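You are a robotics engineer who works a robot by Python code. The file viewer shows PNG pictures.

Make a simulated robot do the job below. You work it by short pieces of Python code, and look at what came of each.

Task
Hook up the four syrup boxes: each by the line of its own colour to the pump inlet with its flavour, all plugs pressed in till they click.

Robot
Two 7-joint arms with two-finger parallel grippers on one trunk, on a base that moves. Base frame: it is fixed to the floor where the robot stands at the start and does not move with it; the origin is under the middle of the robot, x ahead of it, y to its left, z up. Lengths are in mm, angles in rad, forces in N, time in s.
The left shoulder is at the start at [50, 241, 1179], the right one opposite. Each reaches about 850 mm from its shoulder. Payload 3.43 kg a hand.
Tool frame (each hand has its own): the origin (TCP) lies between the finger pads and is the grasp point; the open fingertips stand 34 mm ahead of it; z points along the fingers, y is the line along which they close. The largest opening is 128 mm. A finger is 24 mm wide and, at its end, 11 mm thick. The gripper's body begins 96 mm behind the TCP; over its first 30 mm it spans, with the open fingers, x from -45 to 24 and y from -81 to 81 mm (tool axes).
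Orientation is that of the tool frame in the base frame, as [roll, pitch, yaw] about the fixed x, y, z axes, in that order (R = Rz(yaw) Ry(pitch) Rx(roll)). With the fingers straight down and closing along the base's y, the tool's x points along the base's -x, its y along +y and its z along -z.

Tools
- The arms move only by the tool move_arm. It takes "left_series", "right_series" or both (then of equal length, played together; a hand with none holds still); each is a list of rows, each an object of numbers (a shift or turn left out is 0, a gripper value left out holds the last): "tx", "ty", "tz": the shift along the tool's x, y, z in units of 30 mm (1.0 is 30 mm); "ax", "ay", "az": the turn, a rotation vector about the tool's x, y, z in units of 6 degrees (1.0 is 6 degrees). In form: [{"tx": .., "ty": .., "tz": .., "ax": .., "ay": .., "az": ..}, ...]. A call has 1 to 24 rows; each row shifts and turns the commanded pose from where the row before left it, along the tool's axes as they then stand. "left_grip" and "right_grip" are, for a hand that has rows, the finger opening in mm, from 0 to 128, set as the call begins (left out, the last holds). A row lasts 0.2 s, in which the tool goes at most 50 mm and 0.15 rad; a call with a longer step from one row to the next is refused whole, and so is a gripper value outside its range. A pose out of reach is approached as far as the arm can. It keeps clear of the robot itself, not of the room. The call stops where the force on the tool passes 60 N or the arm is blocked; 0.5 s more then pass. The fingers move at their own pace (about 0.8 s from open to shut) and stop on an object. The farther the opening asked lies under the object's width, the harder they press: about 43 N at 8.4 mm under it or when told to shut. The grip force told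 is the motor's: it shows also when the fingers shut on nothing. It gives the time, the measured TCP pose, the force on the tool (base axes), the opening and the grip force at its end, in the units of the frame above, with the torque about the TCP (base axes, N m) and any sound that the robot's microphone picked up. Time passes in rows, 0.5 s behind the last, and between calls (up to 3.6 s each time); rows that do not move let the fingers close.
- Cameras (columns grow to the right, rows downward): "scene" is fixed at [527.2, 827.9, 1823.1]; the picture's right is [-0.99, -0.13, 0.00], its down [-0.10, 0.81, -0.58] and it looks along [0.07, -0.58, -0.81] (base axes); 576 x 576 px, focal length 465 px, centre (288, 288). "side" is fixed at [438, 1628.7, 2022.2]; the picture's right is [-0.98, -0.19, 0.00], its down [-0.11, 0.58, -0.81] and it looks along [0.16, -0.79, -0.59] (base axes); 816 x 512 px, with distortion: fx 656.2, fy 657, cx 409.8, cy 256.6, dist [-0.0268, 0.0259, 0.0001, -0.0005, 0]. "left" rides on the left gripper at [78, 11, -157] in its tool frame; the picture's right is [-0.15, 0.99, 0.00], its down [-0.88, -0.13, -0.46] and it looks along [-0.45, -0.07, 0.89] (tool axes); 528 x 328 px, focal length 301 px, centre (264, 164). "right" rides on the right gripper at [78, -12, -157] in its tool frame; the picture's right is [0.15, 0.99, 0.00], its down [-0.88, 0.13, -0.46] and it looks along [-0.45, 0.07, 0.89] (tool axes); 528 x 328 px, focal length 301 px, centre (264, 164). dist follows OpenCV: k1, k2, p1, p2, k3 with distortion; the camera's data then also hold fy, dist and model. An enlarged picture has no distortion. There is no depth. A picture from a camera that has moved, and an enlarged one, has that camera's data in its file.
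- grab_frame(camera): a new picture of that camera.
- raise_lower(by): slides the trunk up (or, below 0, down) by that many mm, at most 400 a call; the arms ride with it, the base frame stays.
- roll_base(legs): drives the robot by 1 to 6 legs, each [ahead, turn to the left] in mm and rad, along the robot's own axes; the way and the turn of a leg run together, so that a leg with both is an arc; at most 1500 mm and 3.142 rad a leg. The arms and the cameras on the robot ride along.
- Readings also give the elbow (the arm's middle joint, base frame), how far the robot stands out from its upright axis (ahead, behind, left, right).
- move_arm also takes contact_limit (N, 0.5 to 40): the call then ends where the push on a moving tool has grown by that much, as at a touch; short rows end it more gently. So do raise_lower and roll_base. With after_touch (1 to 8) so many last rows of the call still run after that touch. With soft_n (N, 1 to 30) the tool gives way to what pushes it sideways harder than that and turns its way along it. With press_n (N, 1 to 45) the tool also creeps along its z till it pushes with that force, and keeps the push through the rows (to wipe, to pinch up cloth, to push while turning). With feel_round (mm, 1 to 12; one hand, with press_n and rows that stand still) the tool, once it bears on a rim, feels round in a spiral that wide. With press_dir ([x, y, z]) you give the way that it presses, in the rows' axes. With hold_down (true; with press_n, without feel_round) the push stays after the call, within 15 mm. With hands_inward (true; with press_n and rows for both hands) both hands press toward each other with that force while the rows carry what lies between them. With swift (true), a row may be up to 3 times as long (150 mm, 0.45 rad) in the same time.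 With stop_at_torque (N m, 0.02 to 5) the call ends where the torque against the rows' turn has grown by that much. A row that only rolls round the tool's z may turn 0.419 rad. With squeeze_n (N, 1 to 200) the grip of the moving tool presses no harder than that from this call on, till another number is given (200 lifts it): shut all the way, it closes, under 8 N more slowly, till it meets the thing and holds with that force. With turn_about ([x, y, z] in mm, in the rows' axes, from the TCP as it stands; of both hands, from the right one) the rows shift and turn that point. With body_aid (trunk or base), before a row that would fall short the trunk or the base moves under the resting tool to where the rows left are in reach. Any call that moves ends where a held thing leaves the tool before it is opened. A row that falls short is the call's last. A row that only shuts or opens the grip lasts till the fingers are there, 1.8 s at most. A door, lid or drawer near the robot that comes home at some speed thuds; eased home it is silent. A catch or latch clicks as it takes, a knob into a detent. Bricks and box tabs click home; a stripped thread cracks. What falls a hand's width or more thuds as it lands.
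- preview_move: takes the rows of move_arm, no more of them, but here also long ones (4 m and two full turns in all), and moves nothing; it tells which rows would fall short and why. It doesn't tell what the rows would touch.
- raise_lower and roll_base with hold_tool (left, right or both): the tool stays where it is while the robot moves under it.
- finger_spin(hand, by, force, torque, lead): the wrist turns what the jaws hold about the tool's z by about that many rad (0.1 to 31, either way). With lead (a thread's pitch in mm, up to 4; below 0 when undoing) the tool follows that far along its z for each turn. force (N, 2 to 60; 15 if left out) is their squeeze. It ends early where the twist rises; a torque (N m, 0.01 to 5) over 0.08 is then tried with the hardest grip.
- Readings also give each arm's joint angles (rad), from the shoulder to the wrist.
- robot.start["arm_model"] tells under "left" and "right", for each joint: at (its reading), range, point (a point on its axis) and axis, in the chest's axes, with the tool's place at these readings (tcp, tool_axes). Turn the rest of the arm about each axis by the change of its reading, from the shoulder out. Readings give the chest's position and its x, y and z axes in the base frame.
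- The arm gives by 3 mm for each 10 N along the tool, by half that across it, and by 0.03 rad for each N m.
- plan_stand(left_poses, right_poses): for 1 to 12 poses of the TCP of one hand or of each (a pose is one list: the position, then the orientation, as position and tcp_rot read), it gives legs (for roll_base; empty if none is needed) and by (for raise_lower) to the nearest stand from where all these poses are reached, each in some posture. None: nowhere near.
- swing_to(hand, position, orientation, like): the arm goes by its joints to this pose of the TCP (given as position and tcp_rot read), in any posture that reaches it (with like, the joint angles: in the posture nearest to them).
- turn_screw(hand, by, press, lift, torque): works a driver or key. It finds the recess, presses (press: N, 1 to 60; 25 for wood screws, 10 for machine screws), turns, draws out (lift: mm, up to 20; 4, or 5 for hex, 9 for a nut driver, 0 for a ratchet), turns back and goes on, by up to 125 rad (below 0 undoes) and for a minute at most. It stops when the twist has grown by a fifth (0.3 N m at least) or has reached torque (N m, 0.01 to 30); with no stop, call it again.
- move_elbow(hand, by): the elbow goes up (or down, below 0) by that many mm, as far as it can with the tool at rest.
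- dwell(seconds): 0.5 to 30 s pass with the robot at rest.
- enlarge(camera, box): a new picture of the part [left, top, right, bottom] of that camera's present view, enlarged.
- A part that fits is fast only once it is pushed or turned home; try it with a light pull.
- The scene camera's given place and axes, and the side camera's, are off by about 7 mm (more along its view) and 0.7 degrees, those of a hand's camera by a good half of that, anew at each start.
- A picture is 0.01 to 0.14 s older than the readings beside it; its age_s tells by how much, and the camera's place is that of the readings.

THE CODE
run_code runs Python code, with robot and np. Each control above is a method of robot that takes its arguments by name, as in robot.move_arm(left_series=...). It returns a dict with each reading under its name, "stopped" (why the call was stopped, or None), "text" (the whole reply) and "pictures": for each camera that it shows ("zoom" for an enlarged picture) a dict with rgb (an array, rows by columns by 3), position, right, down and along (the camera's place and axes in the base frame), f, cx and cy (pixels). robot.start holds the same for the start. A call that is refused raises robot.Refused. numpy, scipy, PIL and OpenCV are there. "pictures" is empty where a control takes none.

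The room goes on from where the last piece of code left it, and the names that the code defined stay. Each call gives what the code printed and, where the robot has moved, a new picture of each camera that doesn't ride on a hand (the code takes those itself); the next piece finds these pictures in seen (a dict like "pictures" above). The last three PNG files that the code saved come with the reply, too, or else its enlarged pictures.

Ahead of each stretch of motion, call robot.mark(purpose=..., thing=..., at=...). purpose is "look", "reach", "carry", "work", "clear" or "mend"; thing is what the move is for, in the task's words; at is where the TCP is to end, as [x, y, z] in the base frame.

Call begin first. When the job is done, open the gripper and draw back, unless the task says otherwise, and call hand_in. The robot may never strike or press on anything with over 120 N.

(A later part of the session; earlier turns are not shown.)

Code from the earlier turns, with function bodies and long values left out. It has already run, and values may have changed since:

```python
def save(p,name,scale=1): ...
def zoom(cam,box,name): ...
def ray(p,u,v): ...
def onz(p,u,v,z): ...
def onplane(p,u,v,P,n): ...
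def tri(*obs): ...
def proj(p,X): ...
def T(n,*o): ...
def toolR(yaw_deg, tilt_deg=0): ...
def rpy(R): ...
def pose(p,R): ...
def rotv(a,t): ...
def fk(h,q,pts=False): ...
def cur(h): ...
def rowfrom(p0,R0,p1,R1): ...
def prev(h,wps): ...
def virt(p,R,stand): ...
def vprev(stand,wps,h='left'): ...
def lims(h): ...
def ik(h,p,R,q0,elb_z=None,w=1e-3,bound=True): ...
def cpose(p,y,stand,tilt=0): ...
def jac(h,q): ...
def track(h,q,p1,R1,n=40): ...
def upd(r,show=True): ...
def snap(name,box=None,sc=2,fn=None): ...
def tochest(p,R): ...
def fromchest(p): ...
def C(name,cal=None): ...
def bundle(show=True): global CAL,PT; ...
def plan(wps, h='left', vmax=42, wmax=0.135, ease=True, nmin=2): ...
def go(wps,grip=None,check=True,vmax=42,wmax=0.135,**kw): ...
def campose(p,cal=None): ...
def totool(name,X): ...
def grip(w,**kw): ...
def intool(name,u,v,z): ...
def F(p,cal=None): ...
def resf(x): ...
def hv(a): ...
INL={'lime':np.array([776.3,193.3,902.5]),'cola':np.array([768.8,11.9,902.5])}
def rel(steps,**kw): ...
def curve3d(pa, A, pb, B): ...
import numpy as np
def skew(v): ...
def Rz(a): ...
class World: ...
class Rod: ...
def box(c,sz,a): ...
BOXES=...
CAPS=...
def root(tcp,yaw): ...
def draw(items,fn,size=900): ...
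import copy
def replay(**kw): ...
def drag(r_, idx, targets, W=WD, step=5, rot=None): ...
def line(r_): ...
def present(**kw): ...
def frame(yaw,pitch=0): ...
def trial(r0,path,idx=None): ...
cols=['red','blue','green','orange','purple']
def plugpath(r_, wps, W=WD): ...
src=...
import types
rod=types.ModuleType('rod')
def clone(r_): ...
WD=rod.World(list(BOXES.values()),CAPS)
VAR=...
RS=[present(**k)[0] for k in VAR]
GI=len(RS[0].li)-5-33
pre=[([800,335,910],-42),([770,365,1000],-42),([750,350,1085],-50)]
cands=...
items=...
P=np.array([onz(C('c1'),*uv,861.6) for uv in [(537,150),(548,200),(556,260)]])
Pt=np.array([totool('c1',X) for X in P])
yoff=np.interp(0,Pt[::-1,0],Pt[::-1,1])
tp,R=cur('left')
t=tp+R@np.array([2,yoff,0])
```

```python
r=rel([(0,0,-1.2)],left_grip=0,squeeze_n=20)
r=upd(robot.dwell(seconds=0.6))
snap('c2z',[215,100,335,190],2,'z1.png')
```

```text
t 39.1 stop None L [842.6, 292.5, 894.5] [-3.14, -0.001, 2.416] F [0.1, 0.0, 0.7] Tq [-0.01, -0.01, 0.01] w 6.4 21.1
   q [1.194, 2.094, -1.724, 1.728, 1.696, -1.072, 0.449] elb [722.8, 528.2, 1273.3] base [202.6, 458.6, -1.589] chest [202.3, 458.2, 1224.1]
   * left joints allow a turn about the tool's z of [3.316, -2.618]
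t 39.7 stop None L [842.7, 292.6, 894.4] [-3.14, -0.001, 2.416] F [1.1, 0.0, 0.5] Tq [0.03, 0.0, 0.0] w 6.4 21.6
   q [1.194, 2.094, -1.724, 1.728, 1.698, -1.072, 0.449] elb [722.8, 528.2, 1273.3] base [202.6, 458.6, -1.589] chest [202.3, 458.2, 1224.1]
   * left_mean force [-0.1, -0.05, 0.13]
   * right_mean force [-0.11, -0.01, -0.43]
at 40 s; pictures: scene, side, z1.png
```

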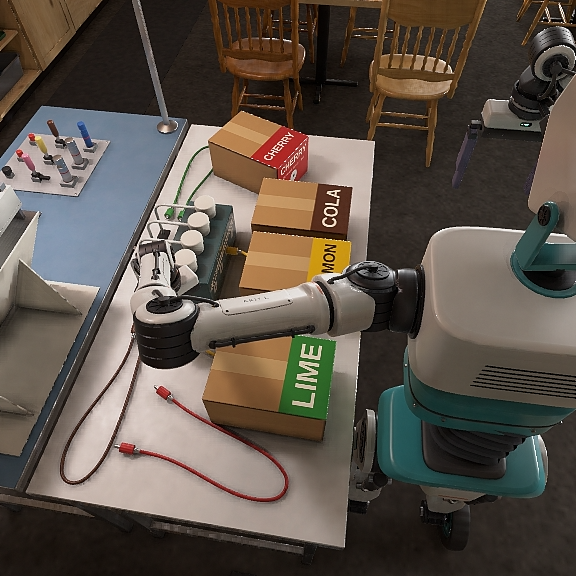

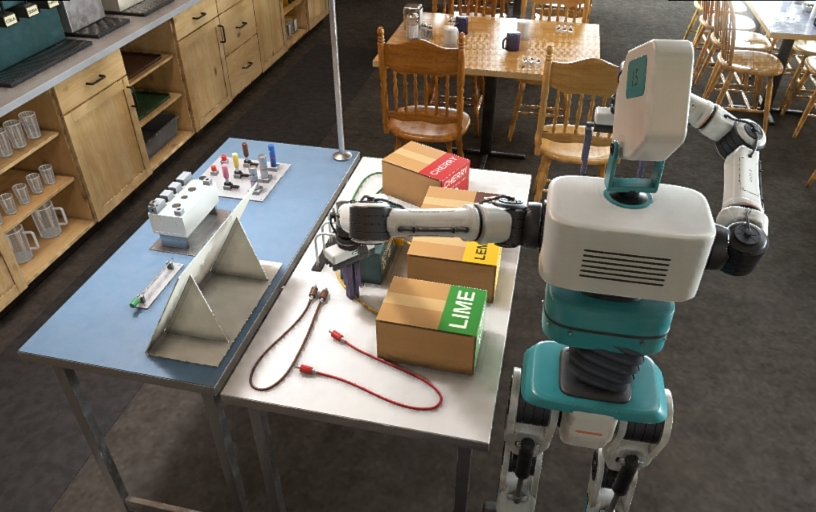

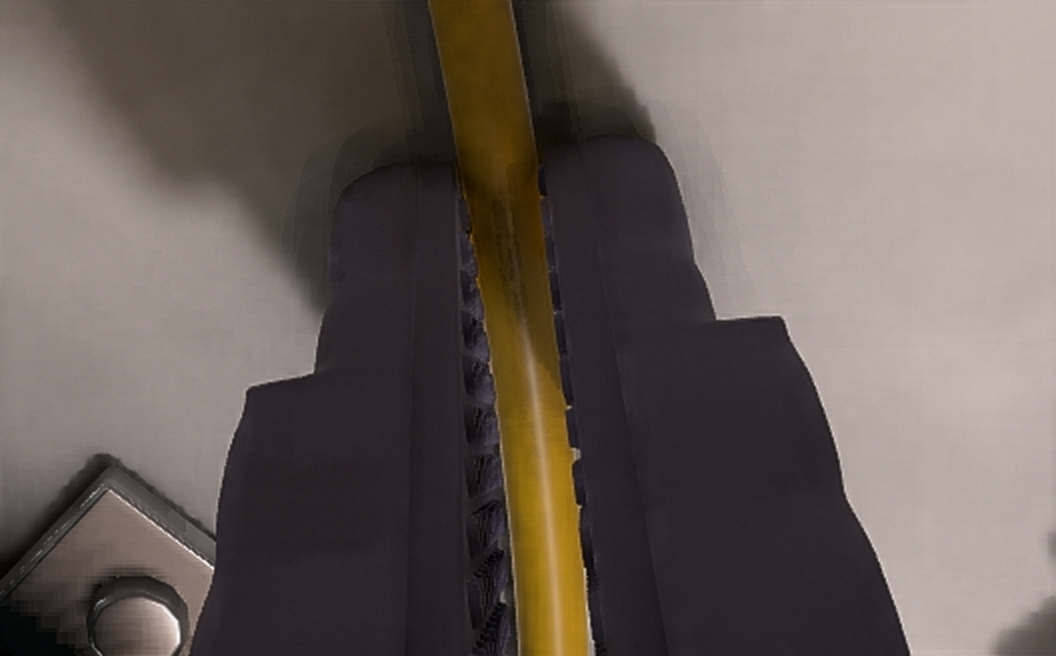

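```python
for r0 in RS[::2]:
    r_=copy.deepcopy(r0);X,R,P=r_.fk(r_.Q);R0_=R[r_.li[GI]];y0=np.degrees(np.arctan2(R0_[1,0],R0_[0,0]))
    for p_,y_ in [([815,320,880],-42),([790,345,915],-42),([772,362,960],-42),([765,365,1010],-44),([750,350,1080],-52),([715,305,1085],-88),([680,260,1080],-125)]:
        drag(r_,GI,[p_],rot=[rod.Rz(np.radians(y_-y0))@R0_]);P=r_.P();print(p_,'plug',P[-3].round(),'F',(-2*(P[GI]-p_)).round(1))
go([([815,320,910],-42),([790,345,945],-42),([772,362,990],-42),([765,365,1040],-44),([752,352,1105],-52)],vmax=30)
snap('c3')
```

```text
[815, 320, 880] plug [935. 186. 868.] F [-7.2  2.6 -2. ]
[790, 345, 915] plug [913. 220. 880.] F [-6.9  1.9 -5.6]
[772, 362, 960] plug [898. 238. 940.] F [-2.1  2.3  0.4]
[765, 365, 1010] plug [888. 237. 993.] F [-1.9  3.1  2.1]
[750, 350, 1080] plug [ 853.  205. 1065.] F [-2.   3.7  3. ]
[715, 305, 1085] plug [ 709.  128. 1068.] F [-1.1  3.1  2.4]
[680, 260, 1080] plug [ 568.  124. 1058.] F [-0.3  2.1  1.8]
[815, 320, 880] plug [934. 185. 868.] F [-7.3  2.7 -1.8]
[790, 345, 915] plug [912. 222. 870.] F [-7.4  2.3 -5.5]
[772, 362, 960] plug [889. 247. 893.] F [-2.   2.5  1.2]
[765, 365, 1010] plug [880. 246. 946.] F [-1.8  3.3  2.9]
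[750, 350, 1080] plug [ 847.  214. 1018.] F [-2.   3.8  3.9]
[715, 305, 1085] plug [ 710.  140. 1021.] F [-1.1  3.2  3. ]
[680, 260, 1080] plug [ 577.  134. 1011.] F [-0.3  2.1  2.2]
t 42.1 stop None L [753.2, 350.3, 1103.0] [3.136, 0.004, 2.231] F [0.9, -1.8, -1.4] Tq [-0.09, -0.05, 0.01] w 6.4 21.1
   q [1.258, 2.522, -1.121, 2.114, 1.918, -1.658, 0.342] elb [640.0, 629.0, 1308.0] base [202.6, 458.6, -1.589] chest [200.5, 458.0, 1223.7]
   * left joints allow a turn about the tool's z of [3.316, -2.618]
at 43 s; pictures: scene, side, c3.png
```

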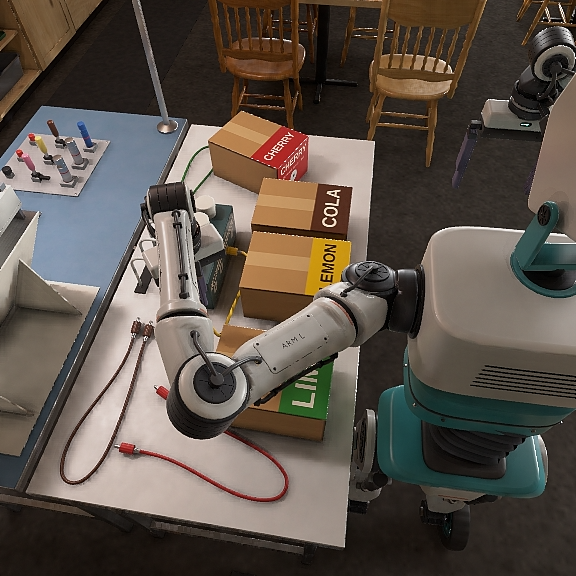

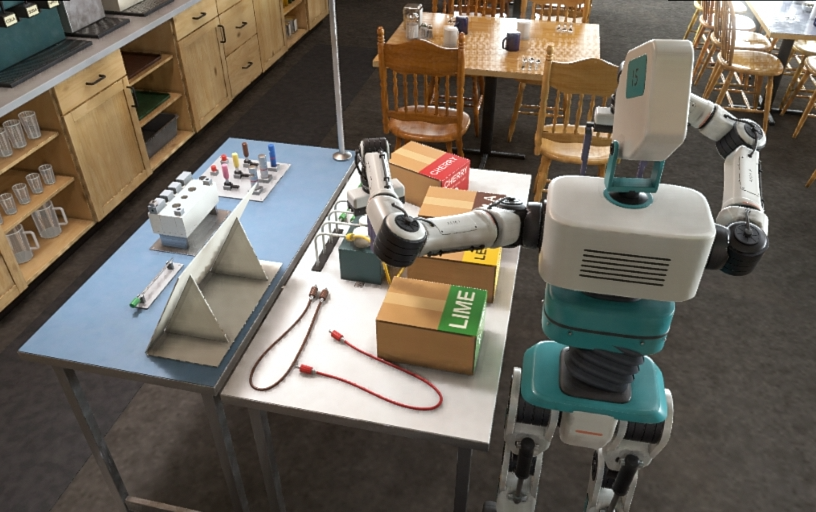

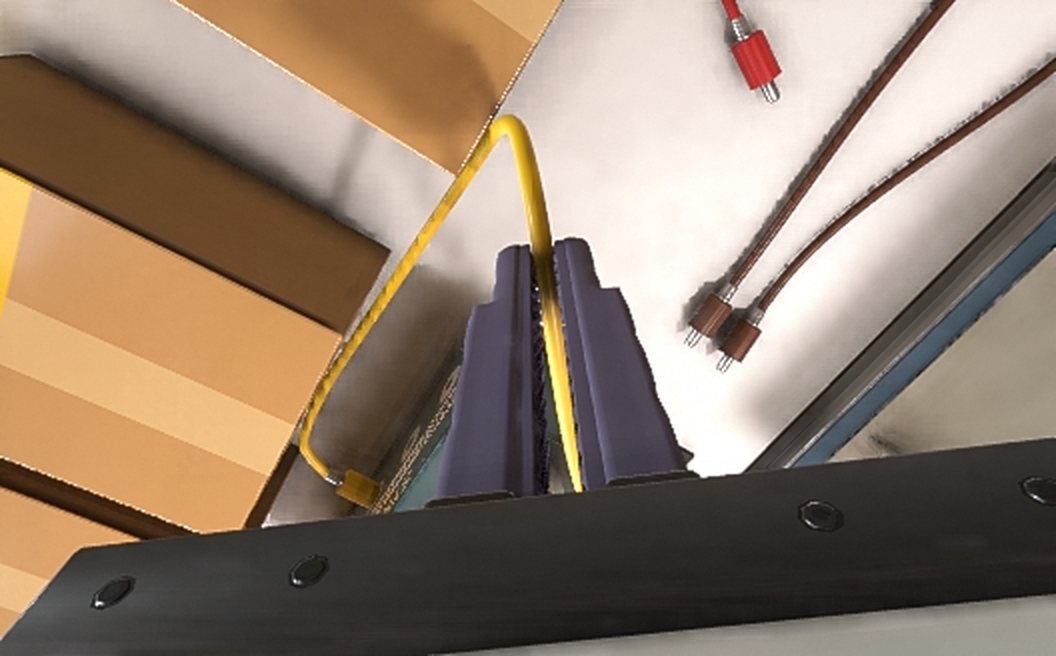

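```python
Y1=zoom('side',[310,190,420,290],'z1.png')
Y2=zoom('scene',[125,210,265,350],'z2.png')
```

```text
at 43 s; pictures: z1.png, z2.png
```

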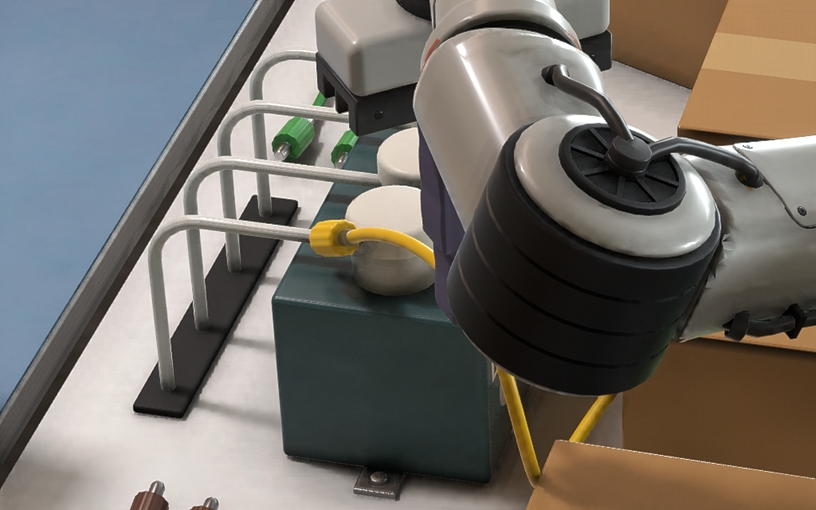

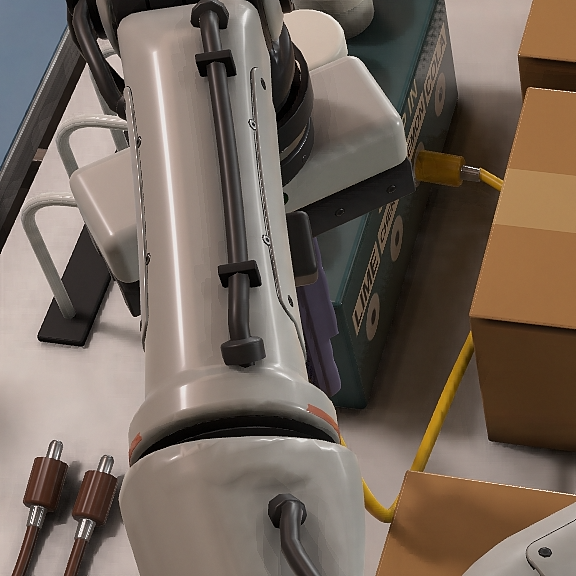

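```python
g=np.array([753,350,1072.5])
for z in (980,1000,1020,1040,1060): X=onz(F(Y1),331,237,z);print(X,np.linalg.norm(X-g))
print('line',tri((F(Y1),433,262),(C('c3'),577,490)))
print('apex',tri((F(Y2),378,518),(C('c3'),507,122)))
```

```text
[873.78 183.99 980.  ] 225.1755074557535
[ 865.35  211.73 1000.  ] 192.3484581870809
[ 856.92  239.47 1020.  ] 160.5396940008598
[ 848.49  267.21 1040.  ] 130.49598119016383
[ 840.06  294.95 1060.  ] 103.76199996929935
line (array([ 806.46,  269.5 , 1045.73]), [16.7, 16.7])
apex (array([722.12, 377.28, 993.21]), [0.2, 0.2])
at 43 s; pictures: none, as the robot has not moved
```

```python
robot.mark(purpose='mend',thing='lay the free end of the yellow line on the LEMON box',at=[670,226,1027])
go([([738,335,1125],-70,13),([703,290,1128],-108,12),([676,240,1090],-138,6),([670,226,1027],-144,0)],vmax=32)
snap('c4')
```

```text
t 46.2 stop None L [669.6, 229.2, 1029.0] [-3.138, 0.0, 0.629] F [-0.9, -0.6, 0.5] Tq [0.05, -0.08, 0.0] w 6.3 20.9
   q [1.356, 2.058, -1.269, 2.278, 1.723, -1.593, -0.688] elb [726.6, 520.6, 1256.3] base [202.6, 458.6, -1.589] chest [203.1, 458.4, 1221.9]
   * left joints allow a turn about the tool's z of [2.269, -3.665]
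at 46 s; pictures: scene, side, c4.png
```

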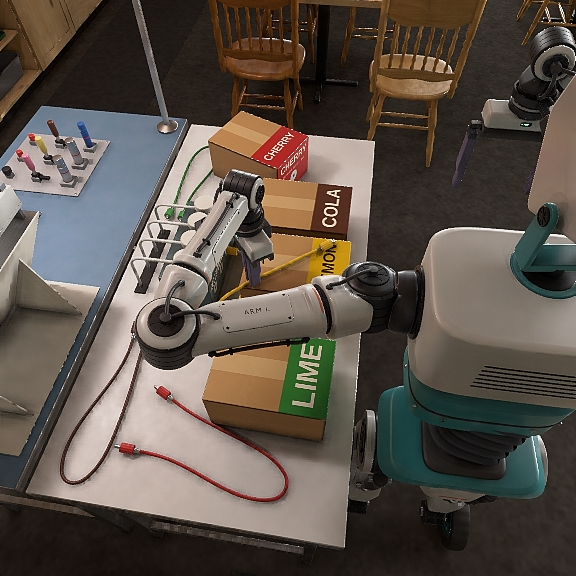

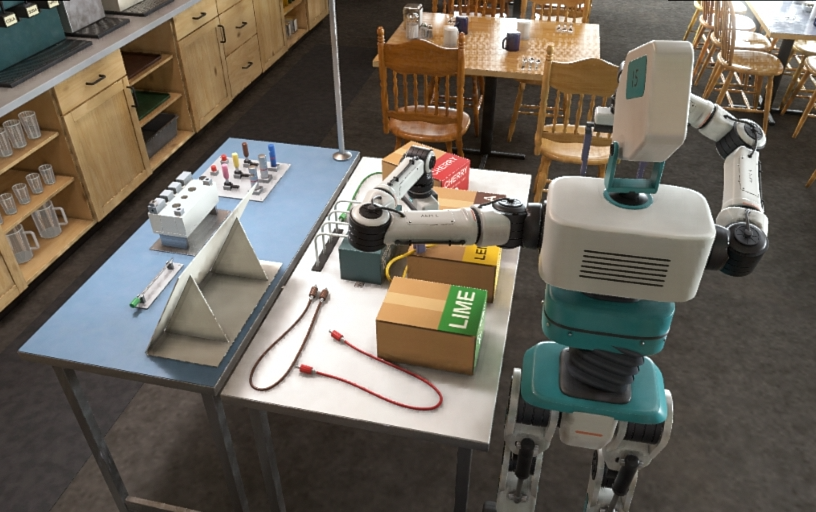

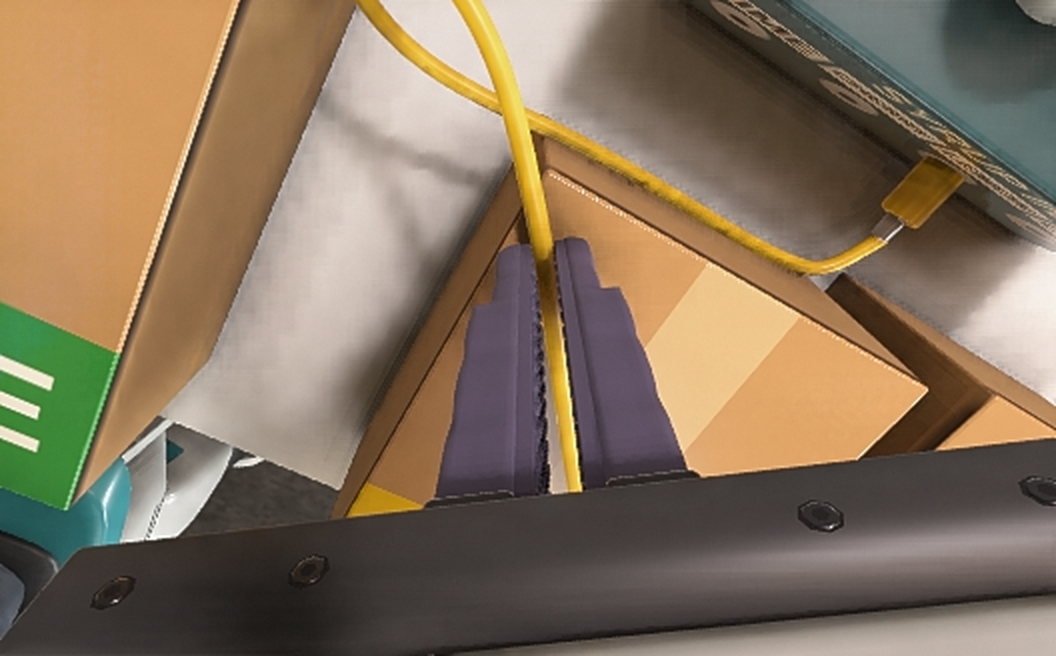

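```python
grip(32,squeeze_n=200)
Y2=zoom('scene',[230,215,370,335],'z2.png')
snap('c5')
```

```text
t 46.9 stop None L [669.0, 228.7, 1028.4] [-3.138, 0.0, 0.629] F [0.9, 0.0, -0.2] Tq [0.0, -0.02, -0.01] w 32.4 0.2
   q [1.354, 2.056, -1.267, 2.281, 1.723, -1.593, -0.682] elb [727.7, 521.1, 1258.7] base [202.6, 458.6, -1.589] chest [203.1, 458.3, 1221.9]
   * left_mean force [0.51, 0.44, 0.28]
   * right_mean force [0.15, 0.35, -0.23]
   * left joints allow a turn about the tool's z of [2.269, -3.665]
at 47 s; pictures: scene, side, z2.png, c5.png
```

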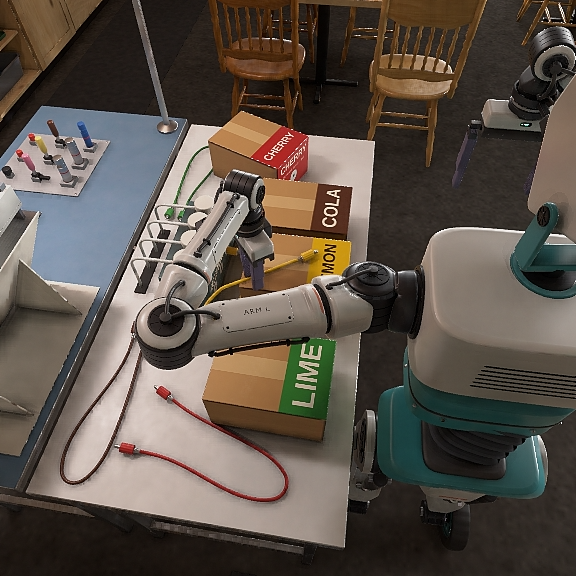

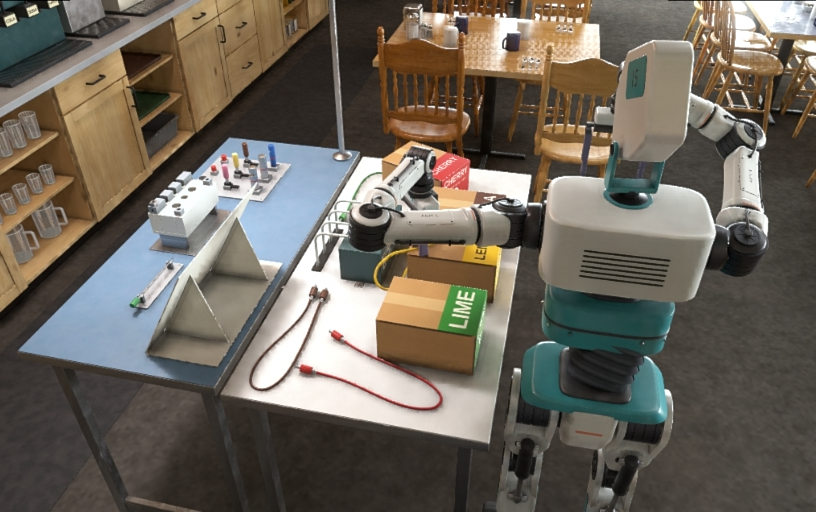

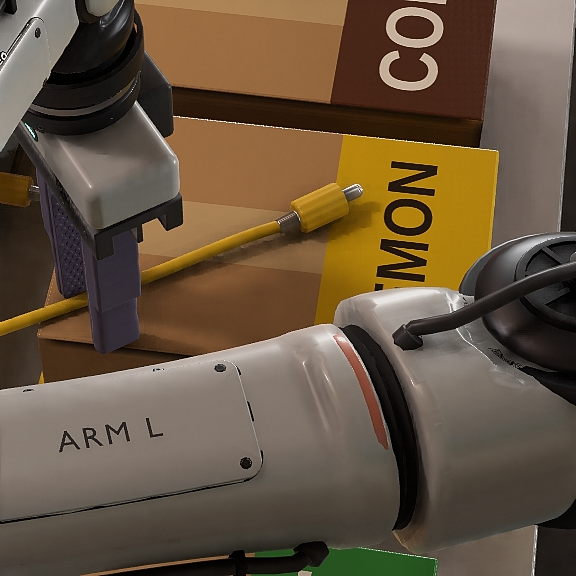

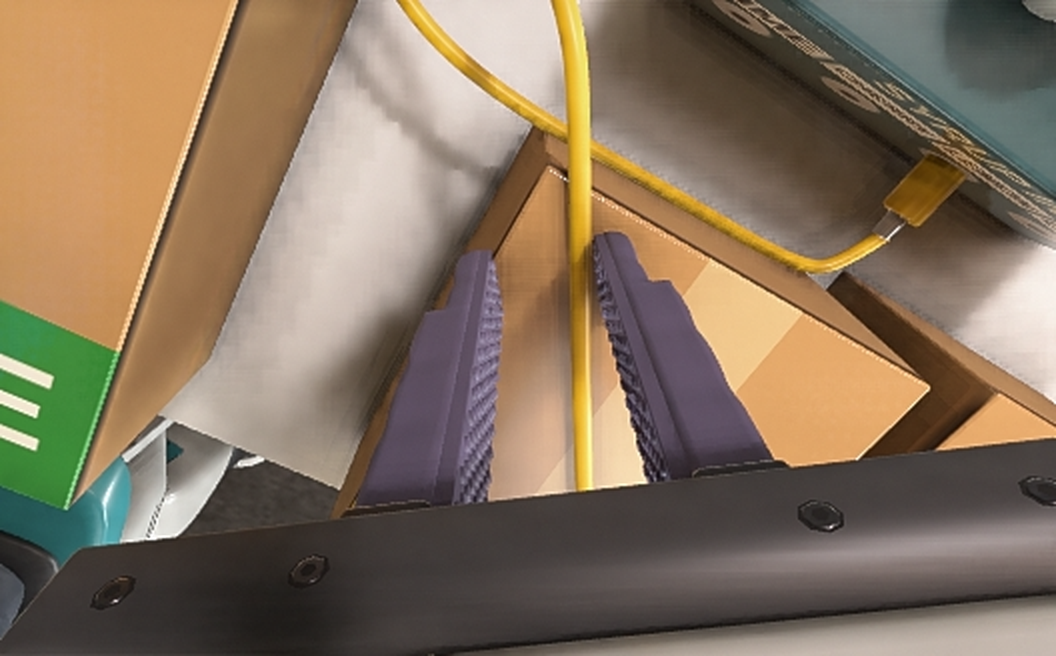

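```python
a=onz(F(Y2),361,189,1000);b=onz(F(Y2),280,226,1000);d=(a-b)/np.linalg.norm(a-b);yaw=np.degrees(np.arctan2(d[1],d[0]));print(a,b,np.linalg.norm(a-b),yaw)
t=a-d*30.5;t[2]=1027
robot.mark(purpose='reach',thing='second plug of the yellow line',at=[float(v) for v in t])
mid=t-d*45
go([(mid+[0,0,2],yaw),(t-d*8+[0,0,1],yaw)],vmax=30)
snap('c6z',[215,115,335,205],2,'z1.png')
```

```text
[ 534.56  131.1  1000.  ] [ 577.11  163.19 1000.  ] 53.29692522929966 -142.97138238251
t 48.6 stop None L [564.0, 154.0, 1030.5] [-3.141, 0.0, 0.645] F [0.3, -0.6, 0.0] Tq [0.0, 0.01, 0.01] w 32.1 0.1
   q [1.304, 1.592, -1.131, 2.313, 1.693, -1.693, -0.178] elb [752.3, 386.3, 1228.6] base [202.6, 458.6, -1.589] chest [203.1, 458.3, 1221.9]
   * left joints allow a turn about the tool's z of [2.793, -3.142]
at 49 s; pictures: scene, side, z1.png
```

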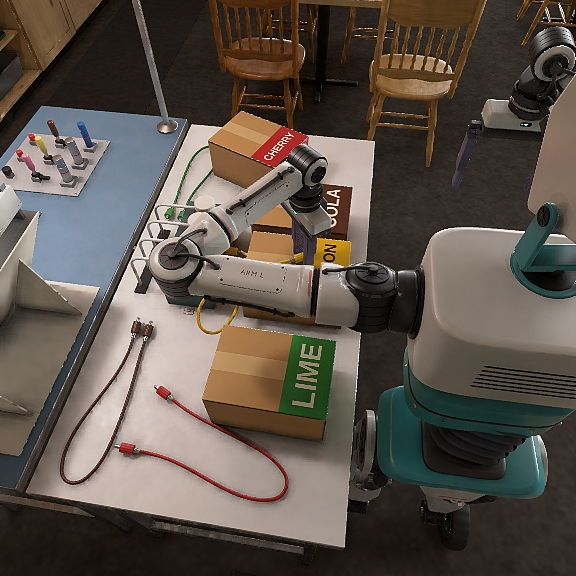

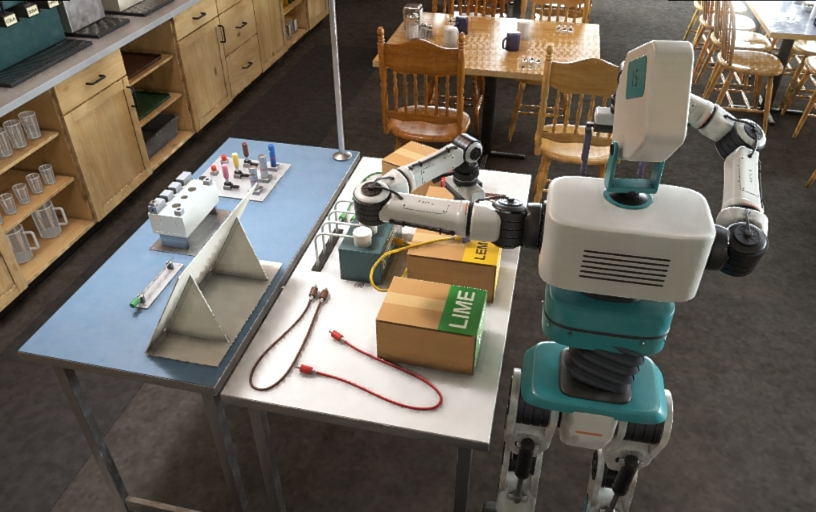

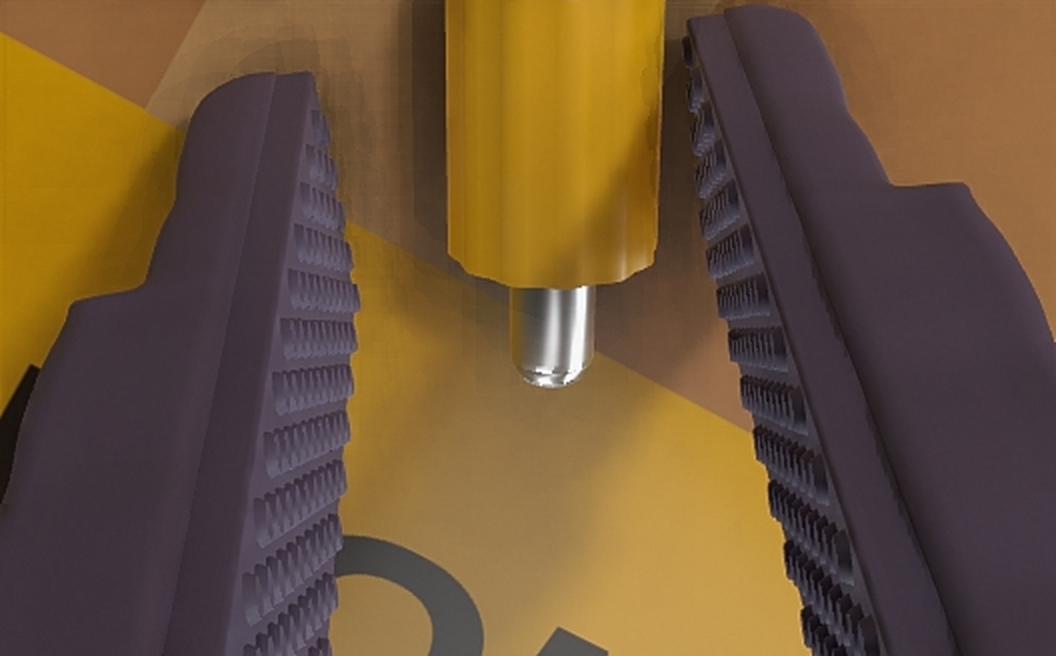

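```python
snap('c6y',[215,95,335,185],2,'z1.png')
for z in (28,30.5): print([intool('c6z',*uv,z) for uv in [(552,374),(511,345),(594,340),(448,250),(657,248),(444,0),(664,0)]])
```

```text
[array([-18.77,   0.81,  28.  ]), array([-15.19,  -2.59,  28.  ]), array([-15.81,   5.12,  28.  ]), array([-4.73, -7.  , 28.  ]), array([-7.33, 11.88, 28.  ]), array([18.7 , -3.93, 28.  ]), array([15.93, 14.87, 28.  ])]
[array([-20.08,   0.77,  30.5 ]), array([-16.44,  -2.68,  30.5 ]), array([-17.07,   5.14,  30.5 ]), array([-5.84, -7.15, 30.5 ]), array([-8.48, 11.99, 30.5 ]), array([17.91, -4.04, 30.5 ]), array([15.1 , 15.02, 30.5 ])]
at 49 s; pictures: z1.png
```

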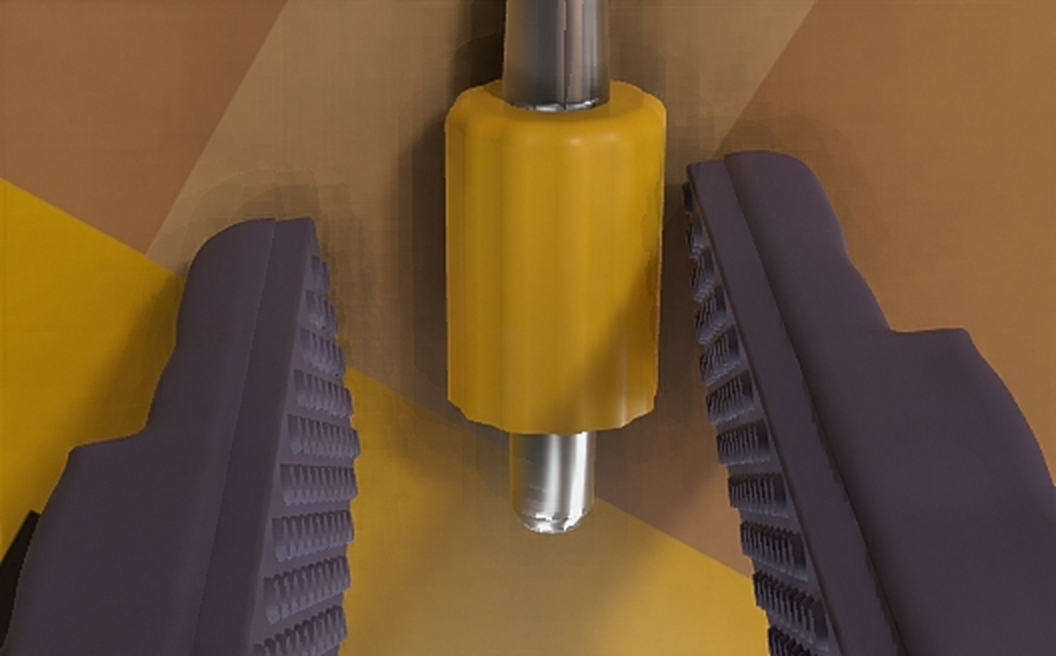

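```python
tp,R=cur('left');t=tp+R@np.array([10.0,4.7,0]);t[2]=1026.3
go([(t,-150.3)],check=False)
grip(0)
snap('c7z',[215,115,335,205],2,'z1.png')
```

```text
t 49.7 stop None L [575.2, 156.5, 1026.2] [-3.141, 0.001, 0.52] F [-1.4, 0.6, 0.4] Tq [0.0, 0.0, -0.02] w 32.1 0.2
   q [1.286, 1.634, -1.143, 2.304, 1.682, -1.663, -0.356] elb [752.6, 398.8, 1230.0] base [202.6, 458.6, -1.589] chest [203.1, 458.3, 1221.9]
   * left joints allow a turn about the tool's z of [2.618, -3.316]
t 50.4 stop None L [575.3, 156.6, 1026.1] [-3.141, 0.001, 0.52] F [-0.2, -0.1, 0.1] Tq [0.0, 0.0, 0.03] w 17.6 43.1
   q [1.286, 1.634, -1.143, 2.304, 1.682, -1.663, -0.356] elb [752.6, 398.8, 1230.0] base [202.6, 458.6, -1.589] chest [203.1, 458.3, 1221.9]
   * left_mean force [0.26, 0.18, 0.41]
   * right_mean force [-0.23, -0.2, -0.03]
   * left joints allow a turn about the tool's z of [2.618, -3.316]
at 50 s; pictures: scene, side, z1.png
```

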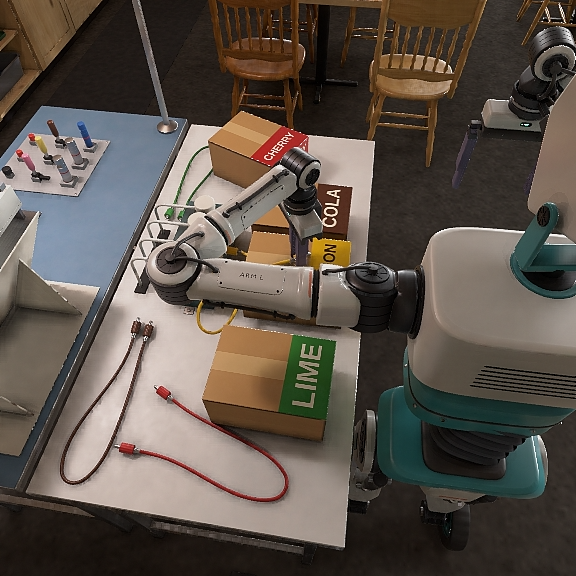

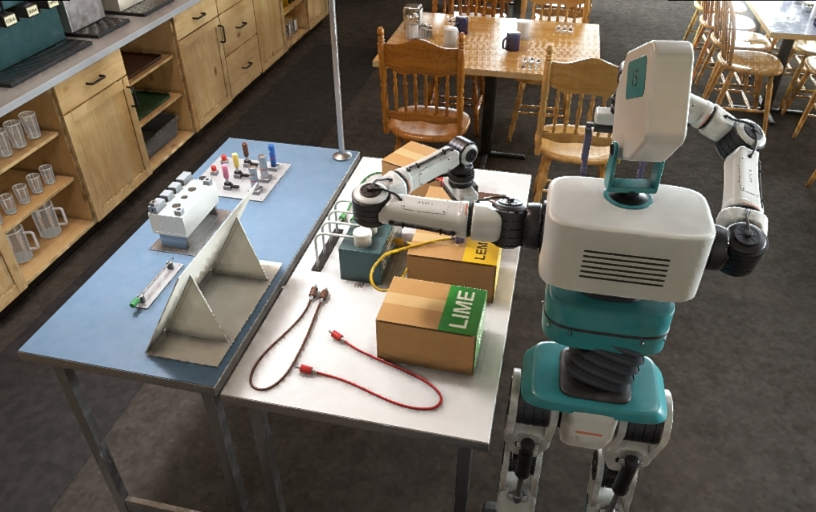

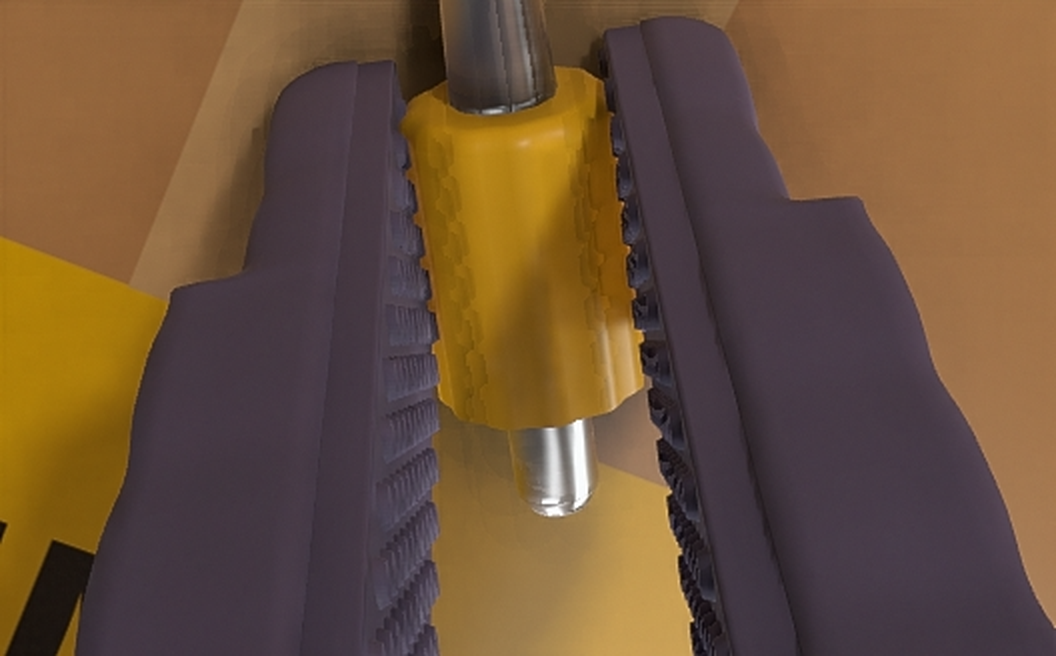

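```python
BOXES={'table':box([720,110,810],[615,1195,100],-1.5),'blue':box([1400,110,810],[700,1195,100],-1.5),
'lemon':box([579,163,925],[236,164,130],-1.8),'cola':box([587,-24,925],[236,164,130],-0.6),'lime':box([600,434,925],[236,168,130],-2.4),'cherry':box([739,-283,925],[236,166,130],-25),
'pump':box([832,100,917],[120,254,113],-2.4),'plate':box([972,96,862],[28,235,6],-2.4)}
WD.boxes=list(BOXES.values())
for k in INL: INL[k][2]=905
pth=pre+[([700,290,1095],-108),([676,240,1060],-138),([670,229,998],-144)]
h_,e_,RY=trial(RS[2],pth,GI)
paths={'direct':[([575,157,1026],-150),([520,130,1100],-110),([430,130,1080],-50),([408,155,990],-10),([420,163,921],-2),([440,163,921],-2)],
'sweep':[([575,157,1026],-150),([540,90,1120],-120),([480,10,1140],-85),([415,60,1080],-45),([405,150,990],-10),([420,163,921],-2),([440,163,921],-2)],
'sweep2':[([575,157,1026],-150),([540,60,1120],-130),([480,-40,1130],-110),([415,20,1080],-70),([405,130,990],-20),([420,163,921],-2),([440,163,921],-2)]}
items=[]
for (n,w),c in zip(paths.items(),cols):
    print(n);o=plugpath(copy.deepcopy(RY),w);items+=[(o[-1],c)]
    print(prev('left',[(np.array(p),toolR(y)) for p,y in w[1:]])['text'][:400])
draw(items,'z1.png')
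```

```text
grasp [845. 278. 862.] -39 held plug [527. 124. 998.] -> rest [ 550.  119. 1000.] yaw -150 pitch 0
direct
   [575, 157, 1026] -150 Fhand [ 0.3  0.5 -0.1] Fanchor [2.  0.1 0.5] M0 0.20 Mend 0.03 Mmax 0.20 minx 552.0 maxz 1001.0
   [520, 130, 1100] -110 Fhand [-0.9 -0.1  0.8] Fanchor [ 2.3 -0.3  0.4] M0 0.20 Mend 0.08 Mmax 0.20 minx 511.0 maxz 1074.0
   [430, 130, 1080] -50 Fhand [-2.3 -0.3  0.7] Fanchor [1.3 1.7 0.6] M0 0.22 Mend 0.20 Mmax 0.22 minx 417.0 maxz 1054.0
   [408, 155, 990] -10 Fhand [-4.1 -0.2 -1.1] Fanchor [1.4 1.4 0.4] M0 0.22 Mend 0.32 Mmax 0.32 minx 387.0 maxz 1017.0
   [420, 163, 921] -2 Fhand [-6.7 -3.7 -7.2] Fanchor [1.4 1.8 0.5] M0 0.23 Mend 0.34 Mmax 0.34 minx 400.0 maxz 1017.0
   [440, 163, 921] -2 Fhand [ 3.7 -0.9 -5. ] Fanchor [1.4 1.8 0.5] M0 0.23 Mend 0.30 Mmax 0.30 minx 410.0 maxz 1018.0
every row is in reach
sweep
   [575, 157, 1026] -150 Fhand [ 0.3  0.5 -0.1] Fanchor [2.  0.1 0.5] M0 0.20 Mend 0.03 Mmax 0.20 minx 552.0 maxz 1001.0
   [540, 90, 1120] -120 Fhand [-0.7 -0.3  0.9] Fanchor [ 2.3 -0.3  0.1] M0 0.20 Mend 0.05 Mmax 0.20 minx 527.0 maxz 1094.0
   [480, 10, 1140] -85 Fhand [-2.1 -1.6  1.3] Fanchor [1.6 1.2 0.5] M0 0.21 Mend 0.11 Mmax 0.21 minx 480.0 maxz 1114.0
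   [415, 60, 1080] -45 Fhand [-3.9 -1.6  0.8] Fanchor [1.2 2.  0.7] M0 0.22 Mend 0.23 Mmax 0.23 minx 402.0 maxz 1054.0
   [405, 150, 990] -10 Fhand [-3.9  0.3 -0.9] Fanchor [1.3 1.3 0.6] M0 0.22 Mend 0.33 Mmax 0.33 minx 384.0 maxz 1033.0
   [420, 163, 921] -2 Fhand [-6.7 -3.2 -7. ] Fanchor [0.7 1.7 0.9] M0 0.23 Mend 0.34 Mmax 0.34 minx 400.0 maxz 1031.0
   [440, 163, 921] -2 Fhand [ 3.9 -0.2 -4.3] Fanchor [1.3 2.1 0.9] M0 0.23 Mend 0.29 Mmax 0.29 minx 410.0 maxz 1031.0
every row is in reach
sweep2
   [575, 157, 1026] -150 Fhand [ 0.3  0.5 -0.1] Fanchor [2.  0.1 0.5] M0 0.20 Mend 0.03 Mmax 0.20 minx 552.0 maxz 1001.0
   [540, 60, 1120] -130 Fhand [-0.7 -0.5  0.8] Fanchor [ 2.3 -0.3 -0. ] M0 0.20 Mend 0.04 Mmax 0.20 minx 524.0 maxz 1094.0
   [480, -40, 1130] -110 Fhand [-1.4 -1.2  0.9] Fanchor [ 2.1 -0.3 -0.3] M0 0.20 Mend 0.05 Mmax 0.20 minx 471.0 maxz 1104.0
   [415, 20, 1080] -70 Fhand [-2.3 -0.7  0.5] Fanchor [ 1.8 -0.2 -0.2] M0 0.21 Mend 0.16 Mmax 0.21 minx 409.0 maxz 1086.0
   [405, 130, 990] -20 Fhand [-2.9  0.4 -0.5] Fanchor [ 1.8 -0.6 -0.1] M0 0.21 Mend 0.28 Mmax 0.28 minx 385.0 maxz 1065.0
   [420, 163, 921] -2 Fhand [-5.2 -1.1 -4.6] Fanchor [ 1.5 -0.   0.2] M0 0.21 Mend 0.33 Mmax 0.33 minx 399.0 maxz 1062.0
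   [440, 163, 921] -2 Fhand [ 4.2  1.  -2.5] Fanchor [1.5 0.  0.2] M0 0.21 Mend 0.29 Mmax 0.29 minx 408.0 maxz 1062.0
every row is in reach
at 50 s; pictures: scene, side, z1.png
```

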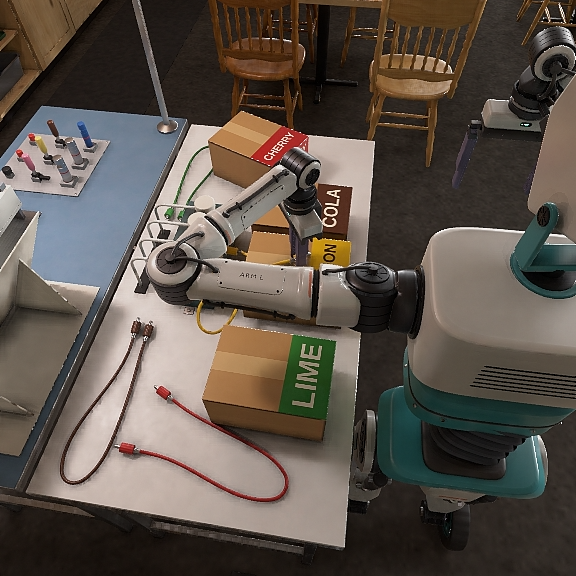

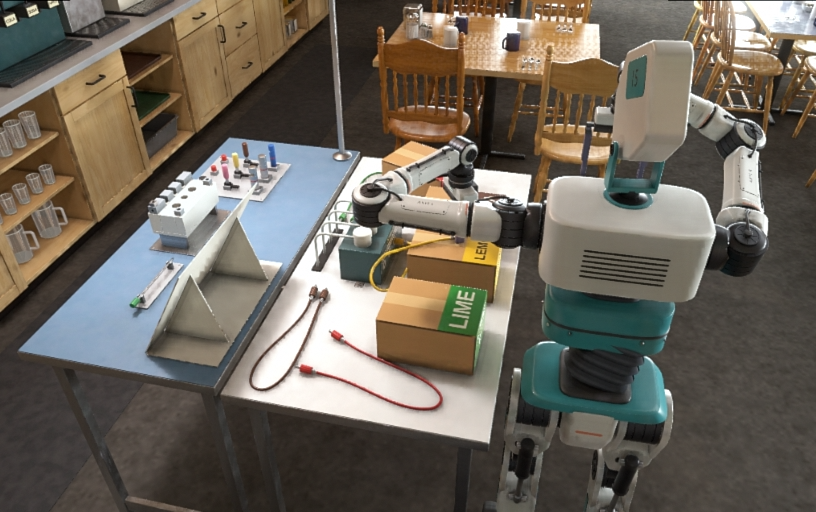

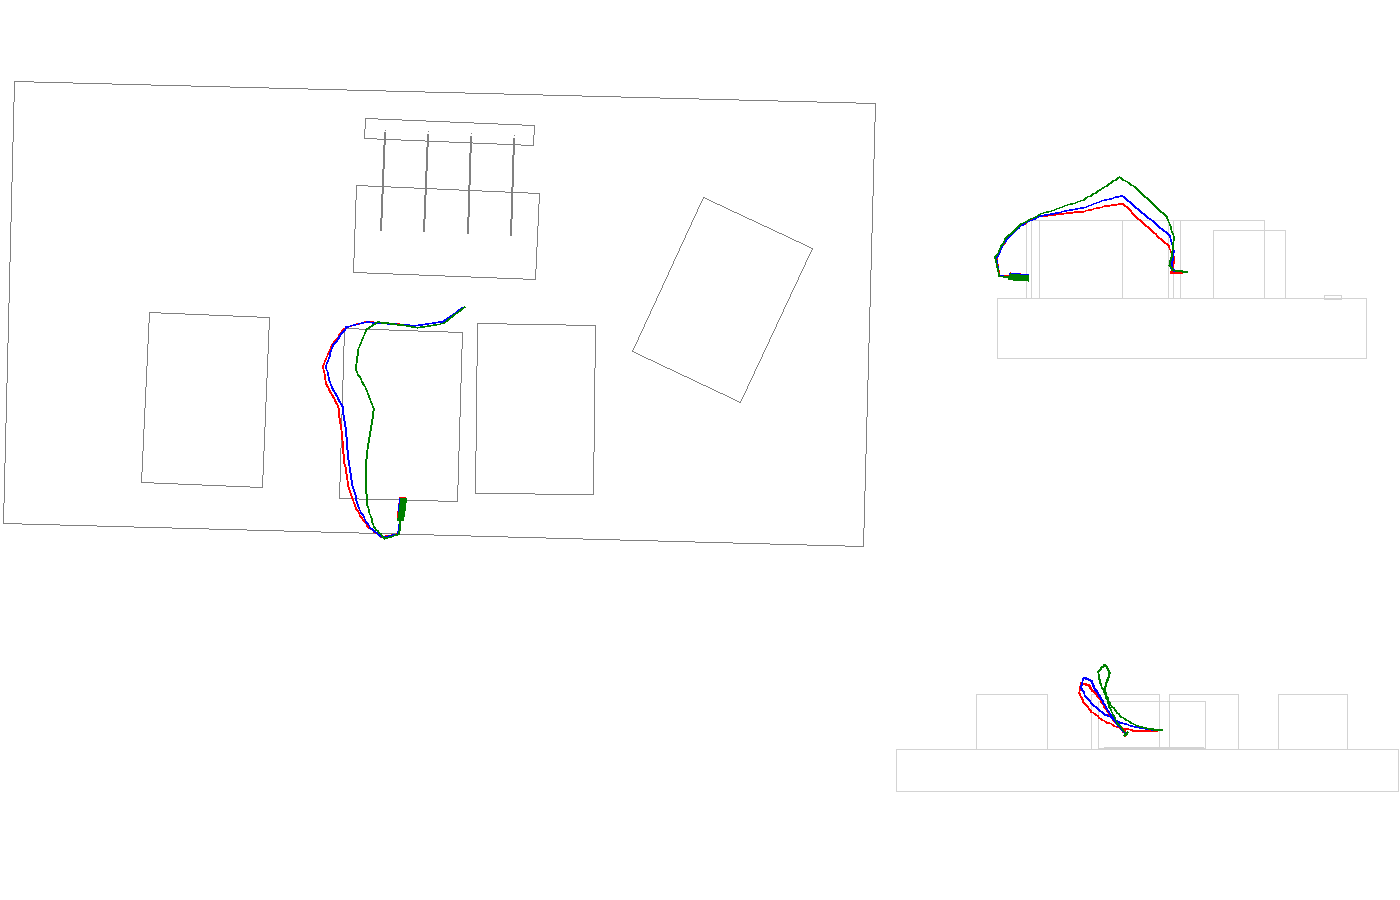

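```python
end=[([405,130,990],-20),([420,163,921],-2)]
paths={'s3':[([575,157,1026],-150),([570,20,1120],-125),([560,-140,1130],-105),([470,-90,1120],-90),([415,20,1080],-60)]+end,
's4':[([575,157,1026],-150),([600,0,1150],-110),([640,-180,1170],-90),([500,-100,1150],-85),([415,20,1080],-60)]+end,
's5':[([575,157,1026],-150),([520,40,1120],-140),([430,-110,1120],-135),([390,-40,1100],-110),([400,60,1060],-70)]+end,
}
items=[]
for (n,w),c in zip(paths.items(),cols):
    print(n);o=plugpath(copy.deepcopy(RY),w);items+=[(o[-1],c),(o[2],'gray')]
draw(items,'z1.png')
```

```text
s3
   [575, 157, 1026] -150 Fhand [ 0.3  0.5 -0.1] Fanchor [2.  0.1 0.5] M0 0.20 Mend 0.03 Mmax 0.20 minx 552.0 maxz 1001.0
   [570, 20, 1120] -125 Fhand [-0.5 -0.6  0.8] Fanchor [ 2.3 -0.3 -0.2] M0 0.20 Mend 0.03 Mmax 0.20 minx 555.0 maxz 1094.0
   [560, -140, 1130] -105 Fhand [-0.8 -1.3  0.8] Fanchor [ 2.2 -0.5 -1.2] M0 0.20 Mend 0.03 Mmax 0.20 minx 553.0 maxz 1113.0
   [470, -90, 1120] -90 Fhand [-1.4 -1.   0.7] Fanchor [ 2.3 -0.9 -1.1] M0 0.20 Mend 0.09 Mmax 0.20 minx 470.0 maxz 1115.0
   [415, 20, 1080] -60 Fhand [-1.7 -0.2  0.3] Fanchor [ 2.4 -1.4 -0.9] M0 0.20 Mend 0.17 Mmax 0.20 minx 405.0 maxz 1105.0
   [405, 130, 990] -20 Fhand [-2.2  0.5 -0.3] Fanchor [ 2.3 -1.5 -0.4] M0 0.21 Mend 0.26 Mmax 0.26 minx 384.0 maxz 1069.0
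   [420, 163, 921] -2 Fhand [-3.4 -0.1 -2.2] Fanchor [ 2.1 -0.3  0.2] M0 0.22 Mend 0.30 Mmax 0.30 minx 395.0 maxz 1073.0
s4
   [575, 157, 1026] -150 Fhand [ 0.3  0.5 -0.1] Fanchor [2.  0.1 0.5] M0 0.20 Mend 0.03 Mmax 0.20 minx 552.0 maxz 1001.0
   [600, 0, 1150] -110 Fhand [-0.5 -0.6  0.9] Fanchor [ 2.3 -0.3 -0.3] M0 0.20 Mend 0.04 Mmax 0.20 minx 591.0 maxz 1124.0
   [640, -180, 1170] -90 Fhand [-0.4 -1.3  1. ] Fanchor [ 2.4 -0.7 -1.5] M0 0.20 Mend 0.04 Mmax 0.20 minx 640.0 maxz 1144.0
   [500, -100, 1150] -85 Fhand [-1.1 -0.8  0.7] Fanchor [ 2.4 -0.8 -1.1] M0 0.20 Mend 0.09 Mmax 0.20 minx 499.0 maxz 1137.0
   [415, 20, 1080] -60 Fhand [-1.6 -0.1  0.2] Fanchor [ 2.6 -1.4 -0.8] M0 0.21 Mend 0.16 Mmax 0.21 minx 405.0 maxz 1108.0
   [405, 130, 990] -20 Fhand [-2.   0.5 -0.3] Fanchor [ 2.9 -1.3 -0.2] M0 0.23 Mend 0.25 Mmax 0.25 minx 384.0 maxz 1051.0
   [420, 163, 921] -2 Fhand [-2.9  0.1 -1.7] Fanchor [2.5 0.1 0.8] M0 0.24 Mend 0.29 Mmax 0.29 minx 393.0 maxz 1072.0
s5
   [575, 157, 1026] -150 Fhand [ 0.3  0.5 -0.1] Fanchor [2.  0.1 0.5] M0 0.20 Mend 0.03 Mmax 0.20 minx 552.0 maxz 1001.0
   [520, 40, 1120] -140 Fhand [-0.7 -0.7  0.8] Fanchor [ 2.3 -0.3 -0.2] M0 0.20 Mend 0.03 Mmax 0.20 minx 500.0 maxz 1094.0
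   [430, -110, 1120] -135 Fhand [-2.1 -2.   1. ] Fanchor [ 1.9 -0.4 -0.9] M0 0.20 Mend 0.03 Mmax 0.20 minx 413.0 maxz 1096.0
   [390, -40, 1100] -110 Fhand [-1.9 -0.8  0.6] Fanchor [ 2.  -0.9 -0.9] M0 0.20 Mend 0.08 Mmax 0.20 minx 381.0 maxz 1107.0
   [400, 60, 1060] -70 Fhand [-1.6  0.1  0.2] Fanchor [ 2.5 -1.7 -1.1] M0 0.20 Mend 0.16 Mmax 0.20 minx 394.0 maxz 1104.0
   [405, 130, 990] -20 Fhand [-2.2  0.5 -0.2] Fanchor [ 2.3 -1.5 -0.5] M0 0.20 Mend 0.26 Mmax 0.26 minx 384.0 maxz 1070.0
   [420, 163, 921] -2 Fhand [-3.4 -0.1 -2.2] Fanchor [ 2.1 -0.3  0.2] M0 0.22 Mend 0.30 Mmax 0.30 minx 395.0 maxz 1073.0
at 50 s; pictures: z1.png
```

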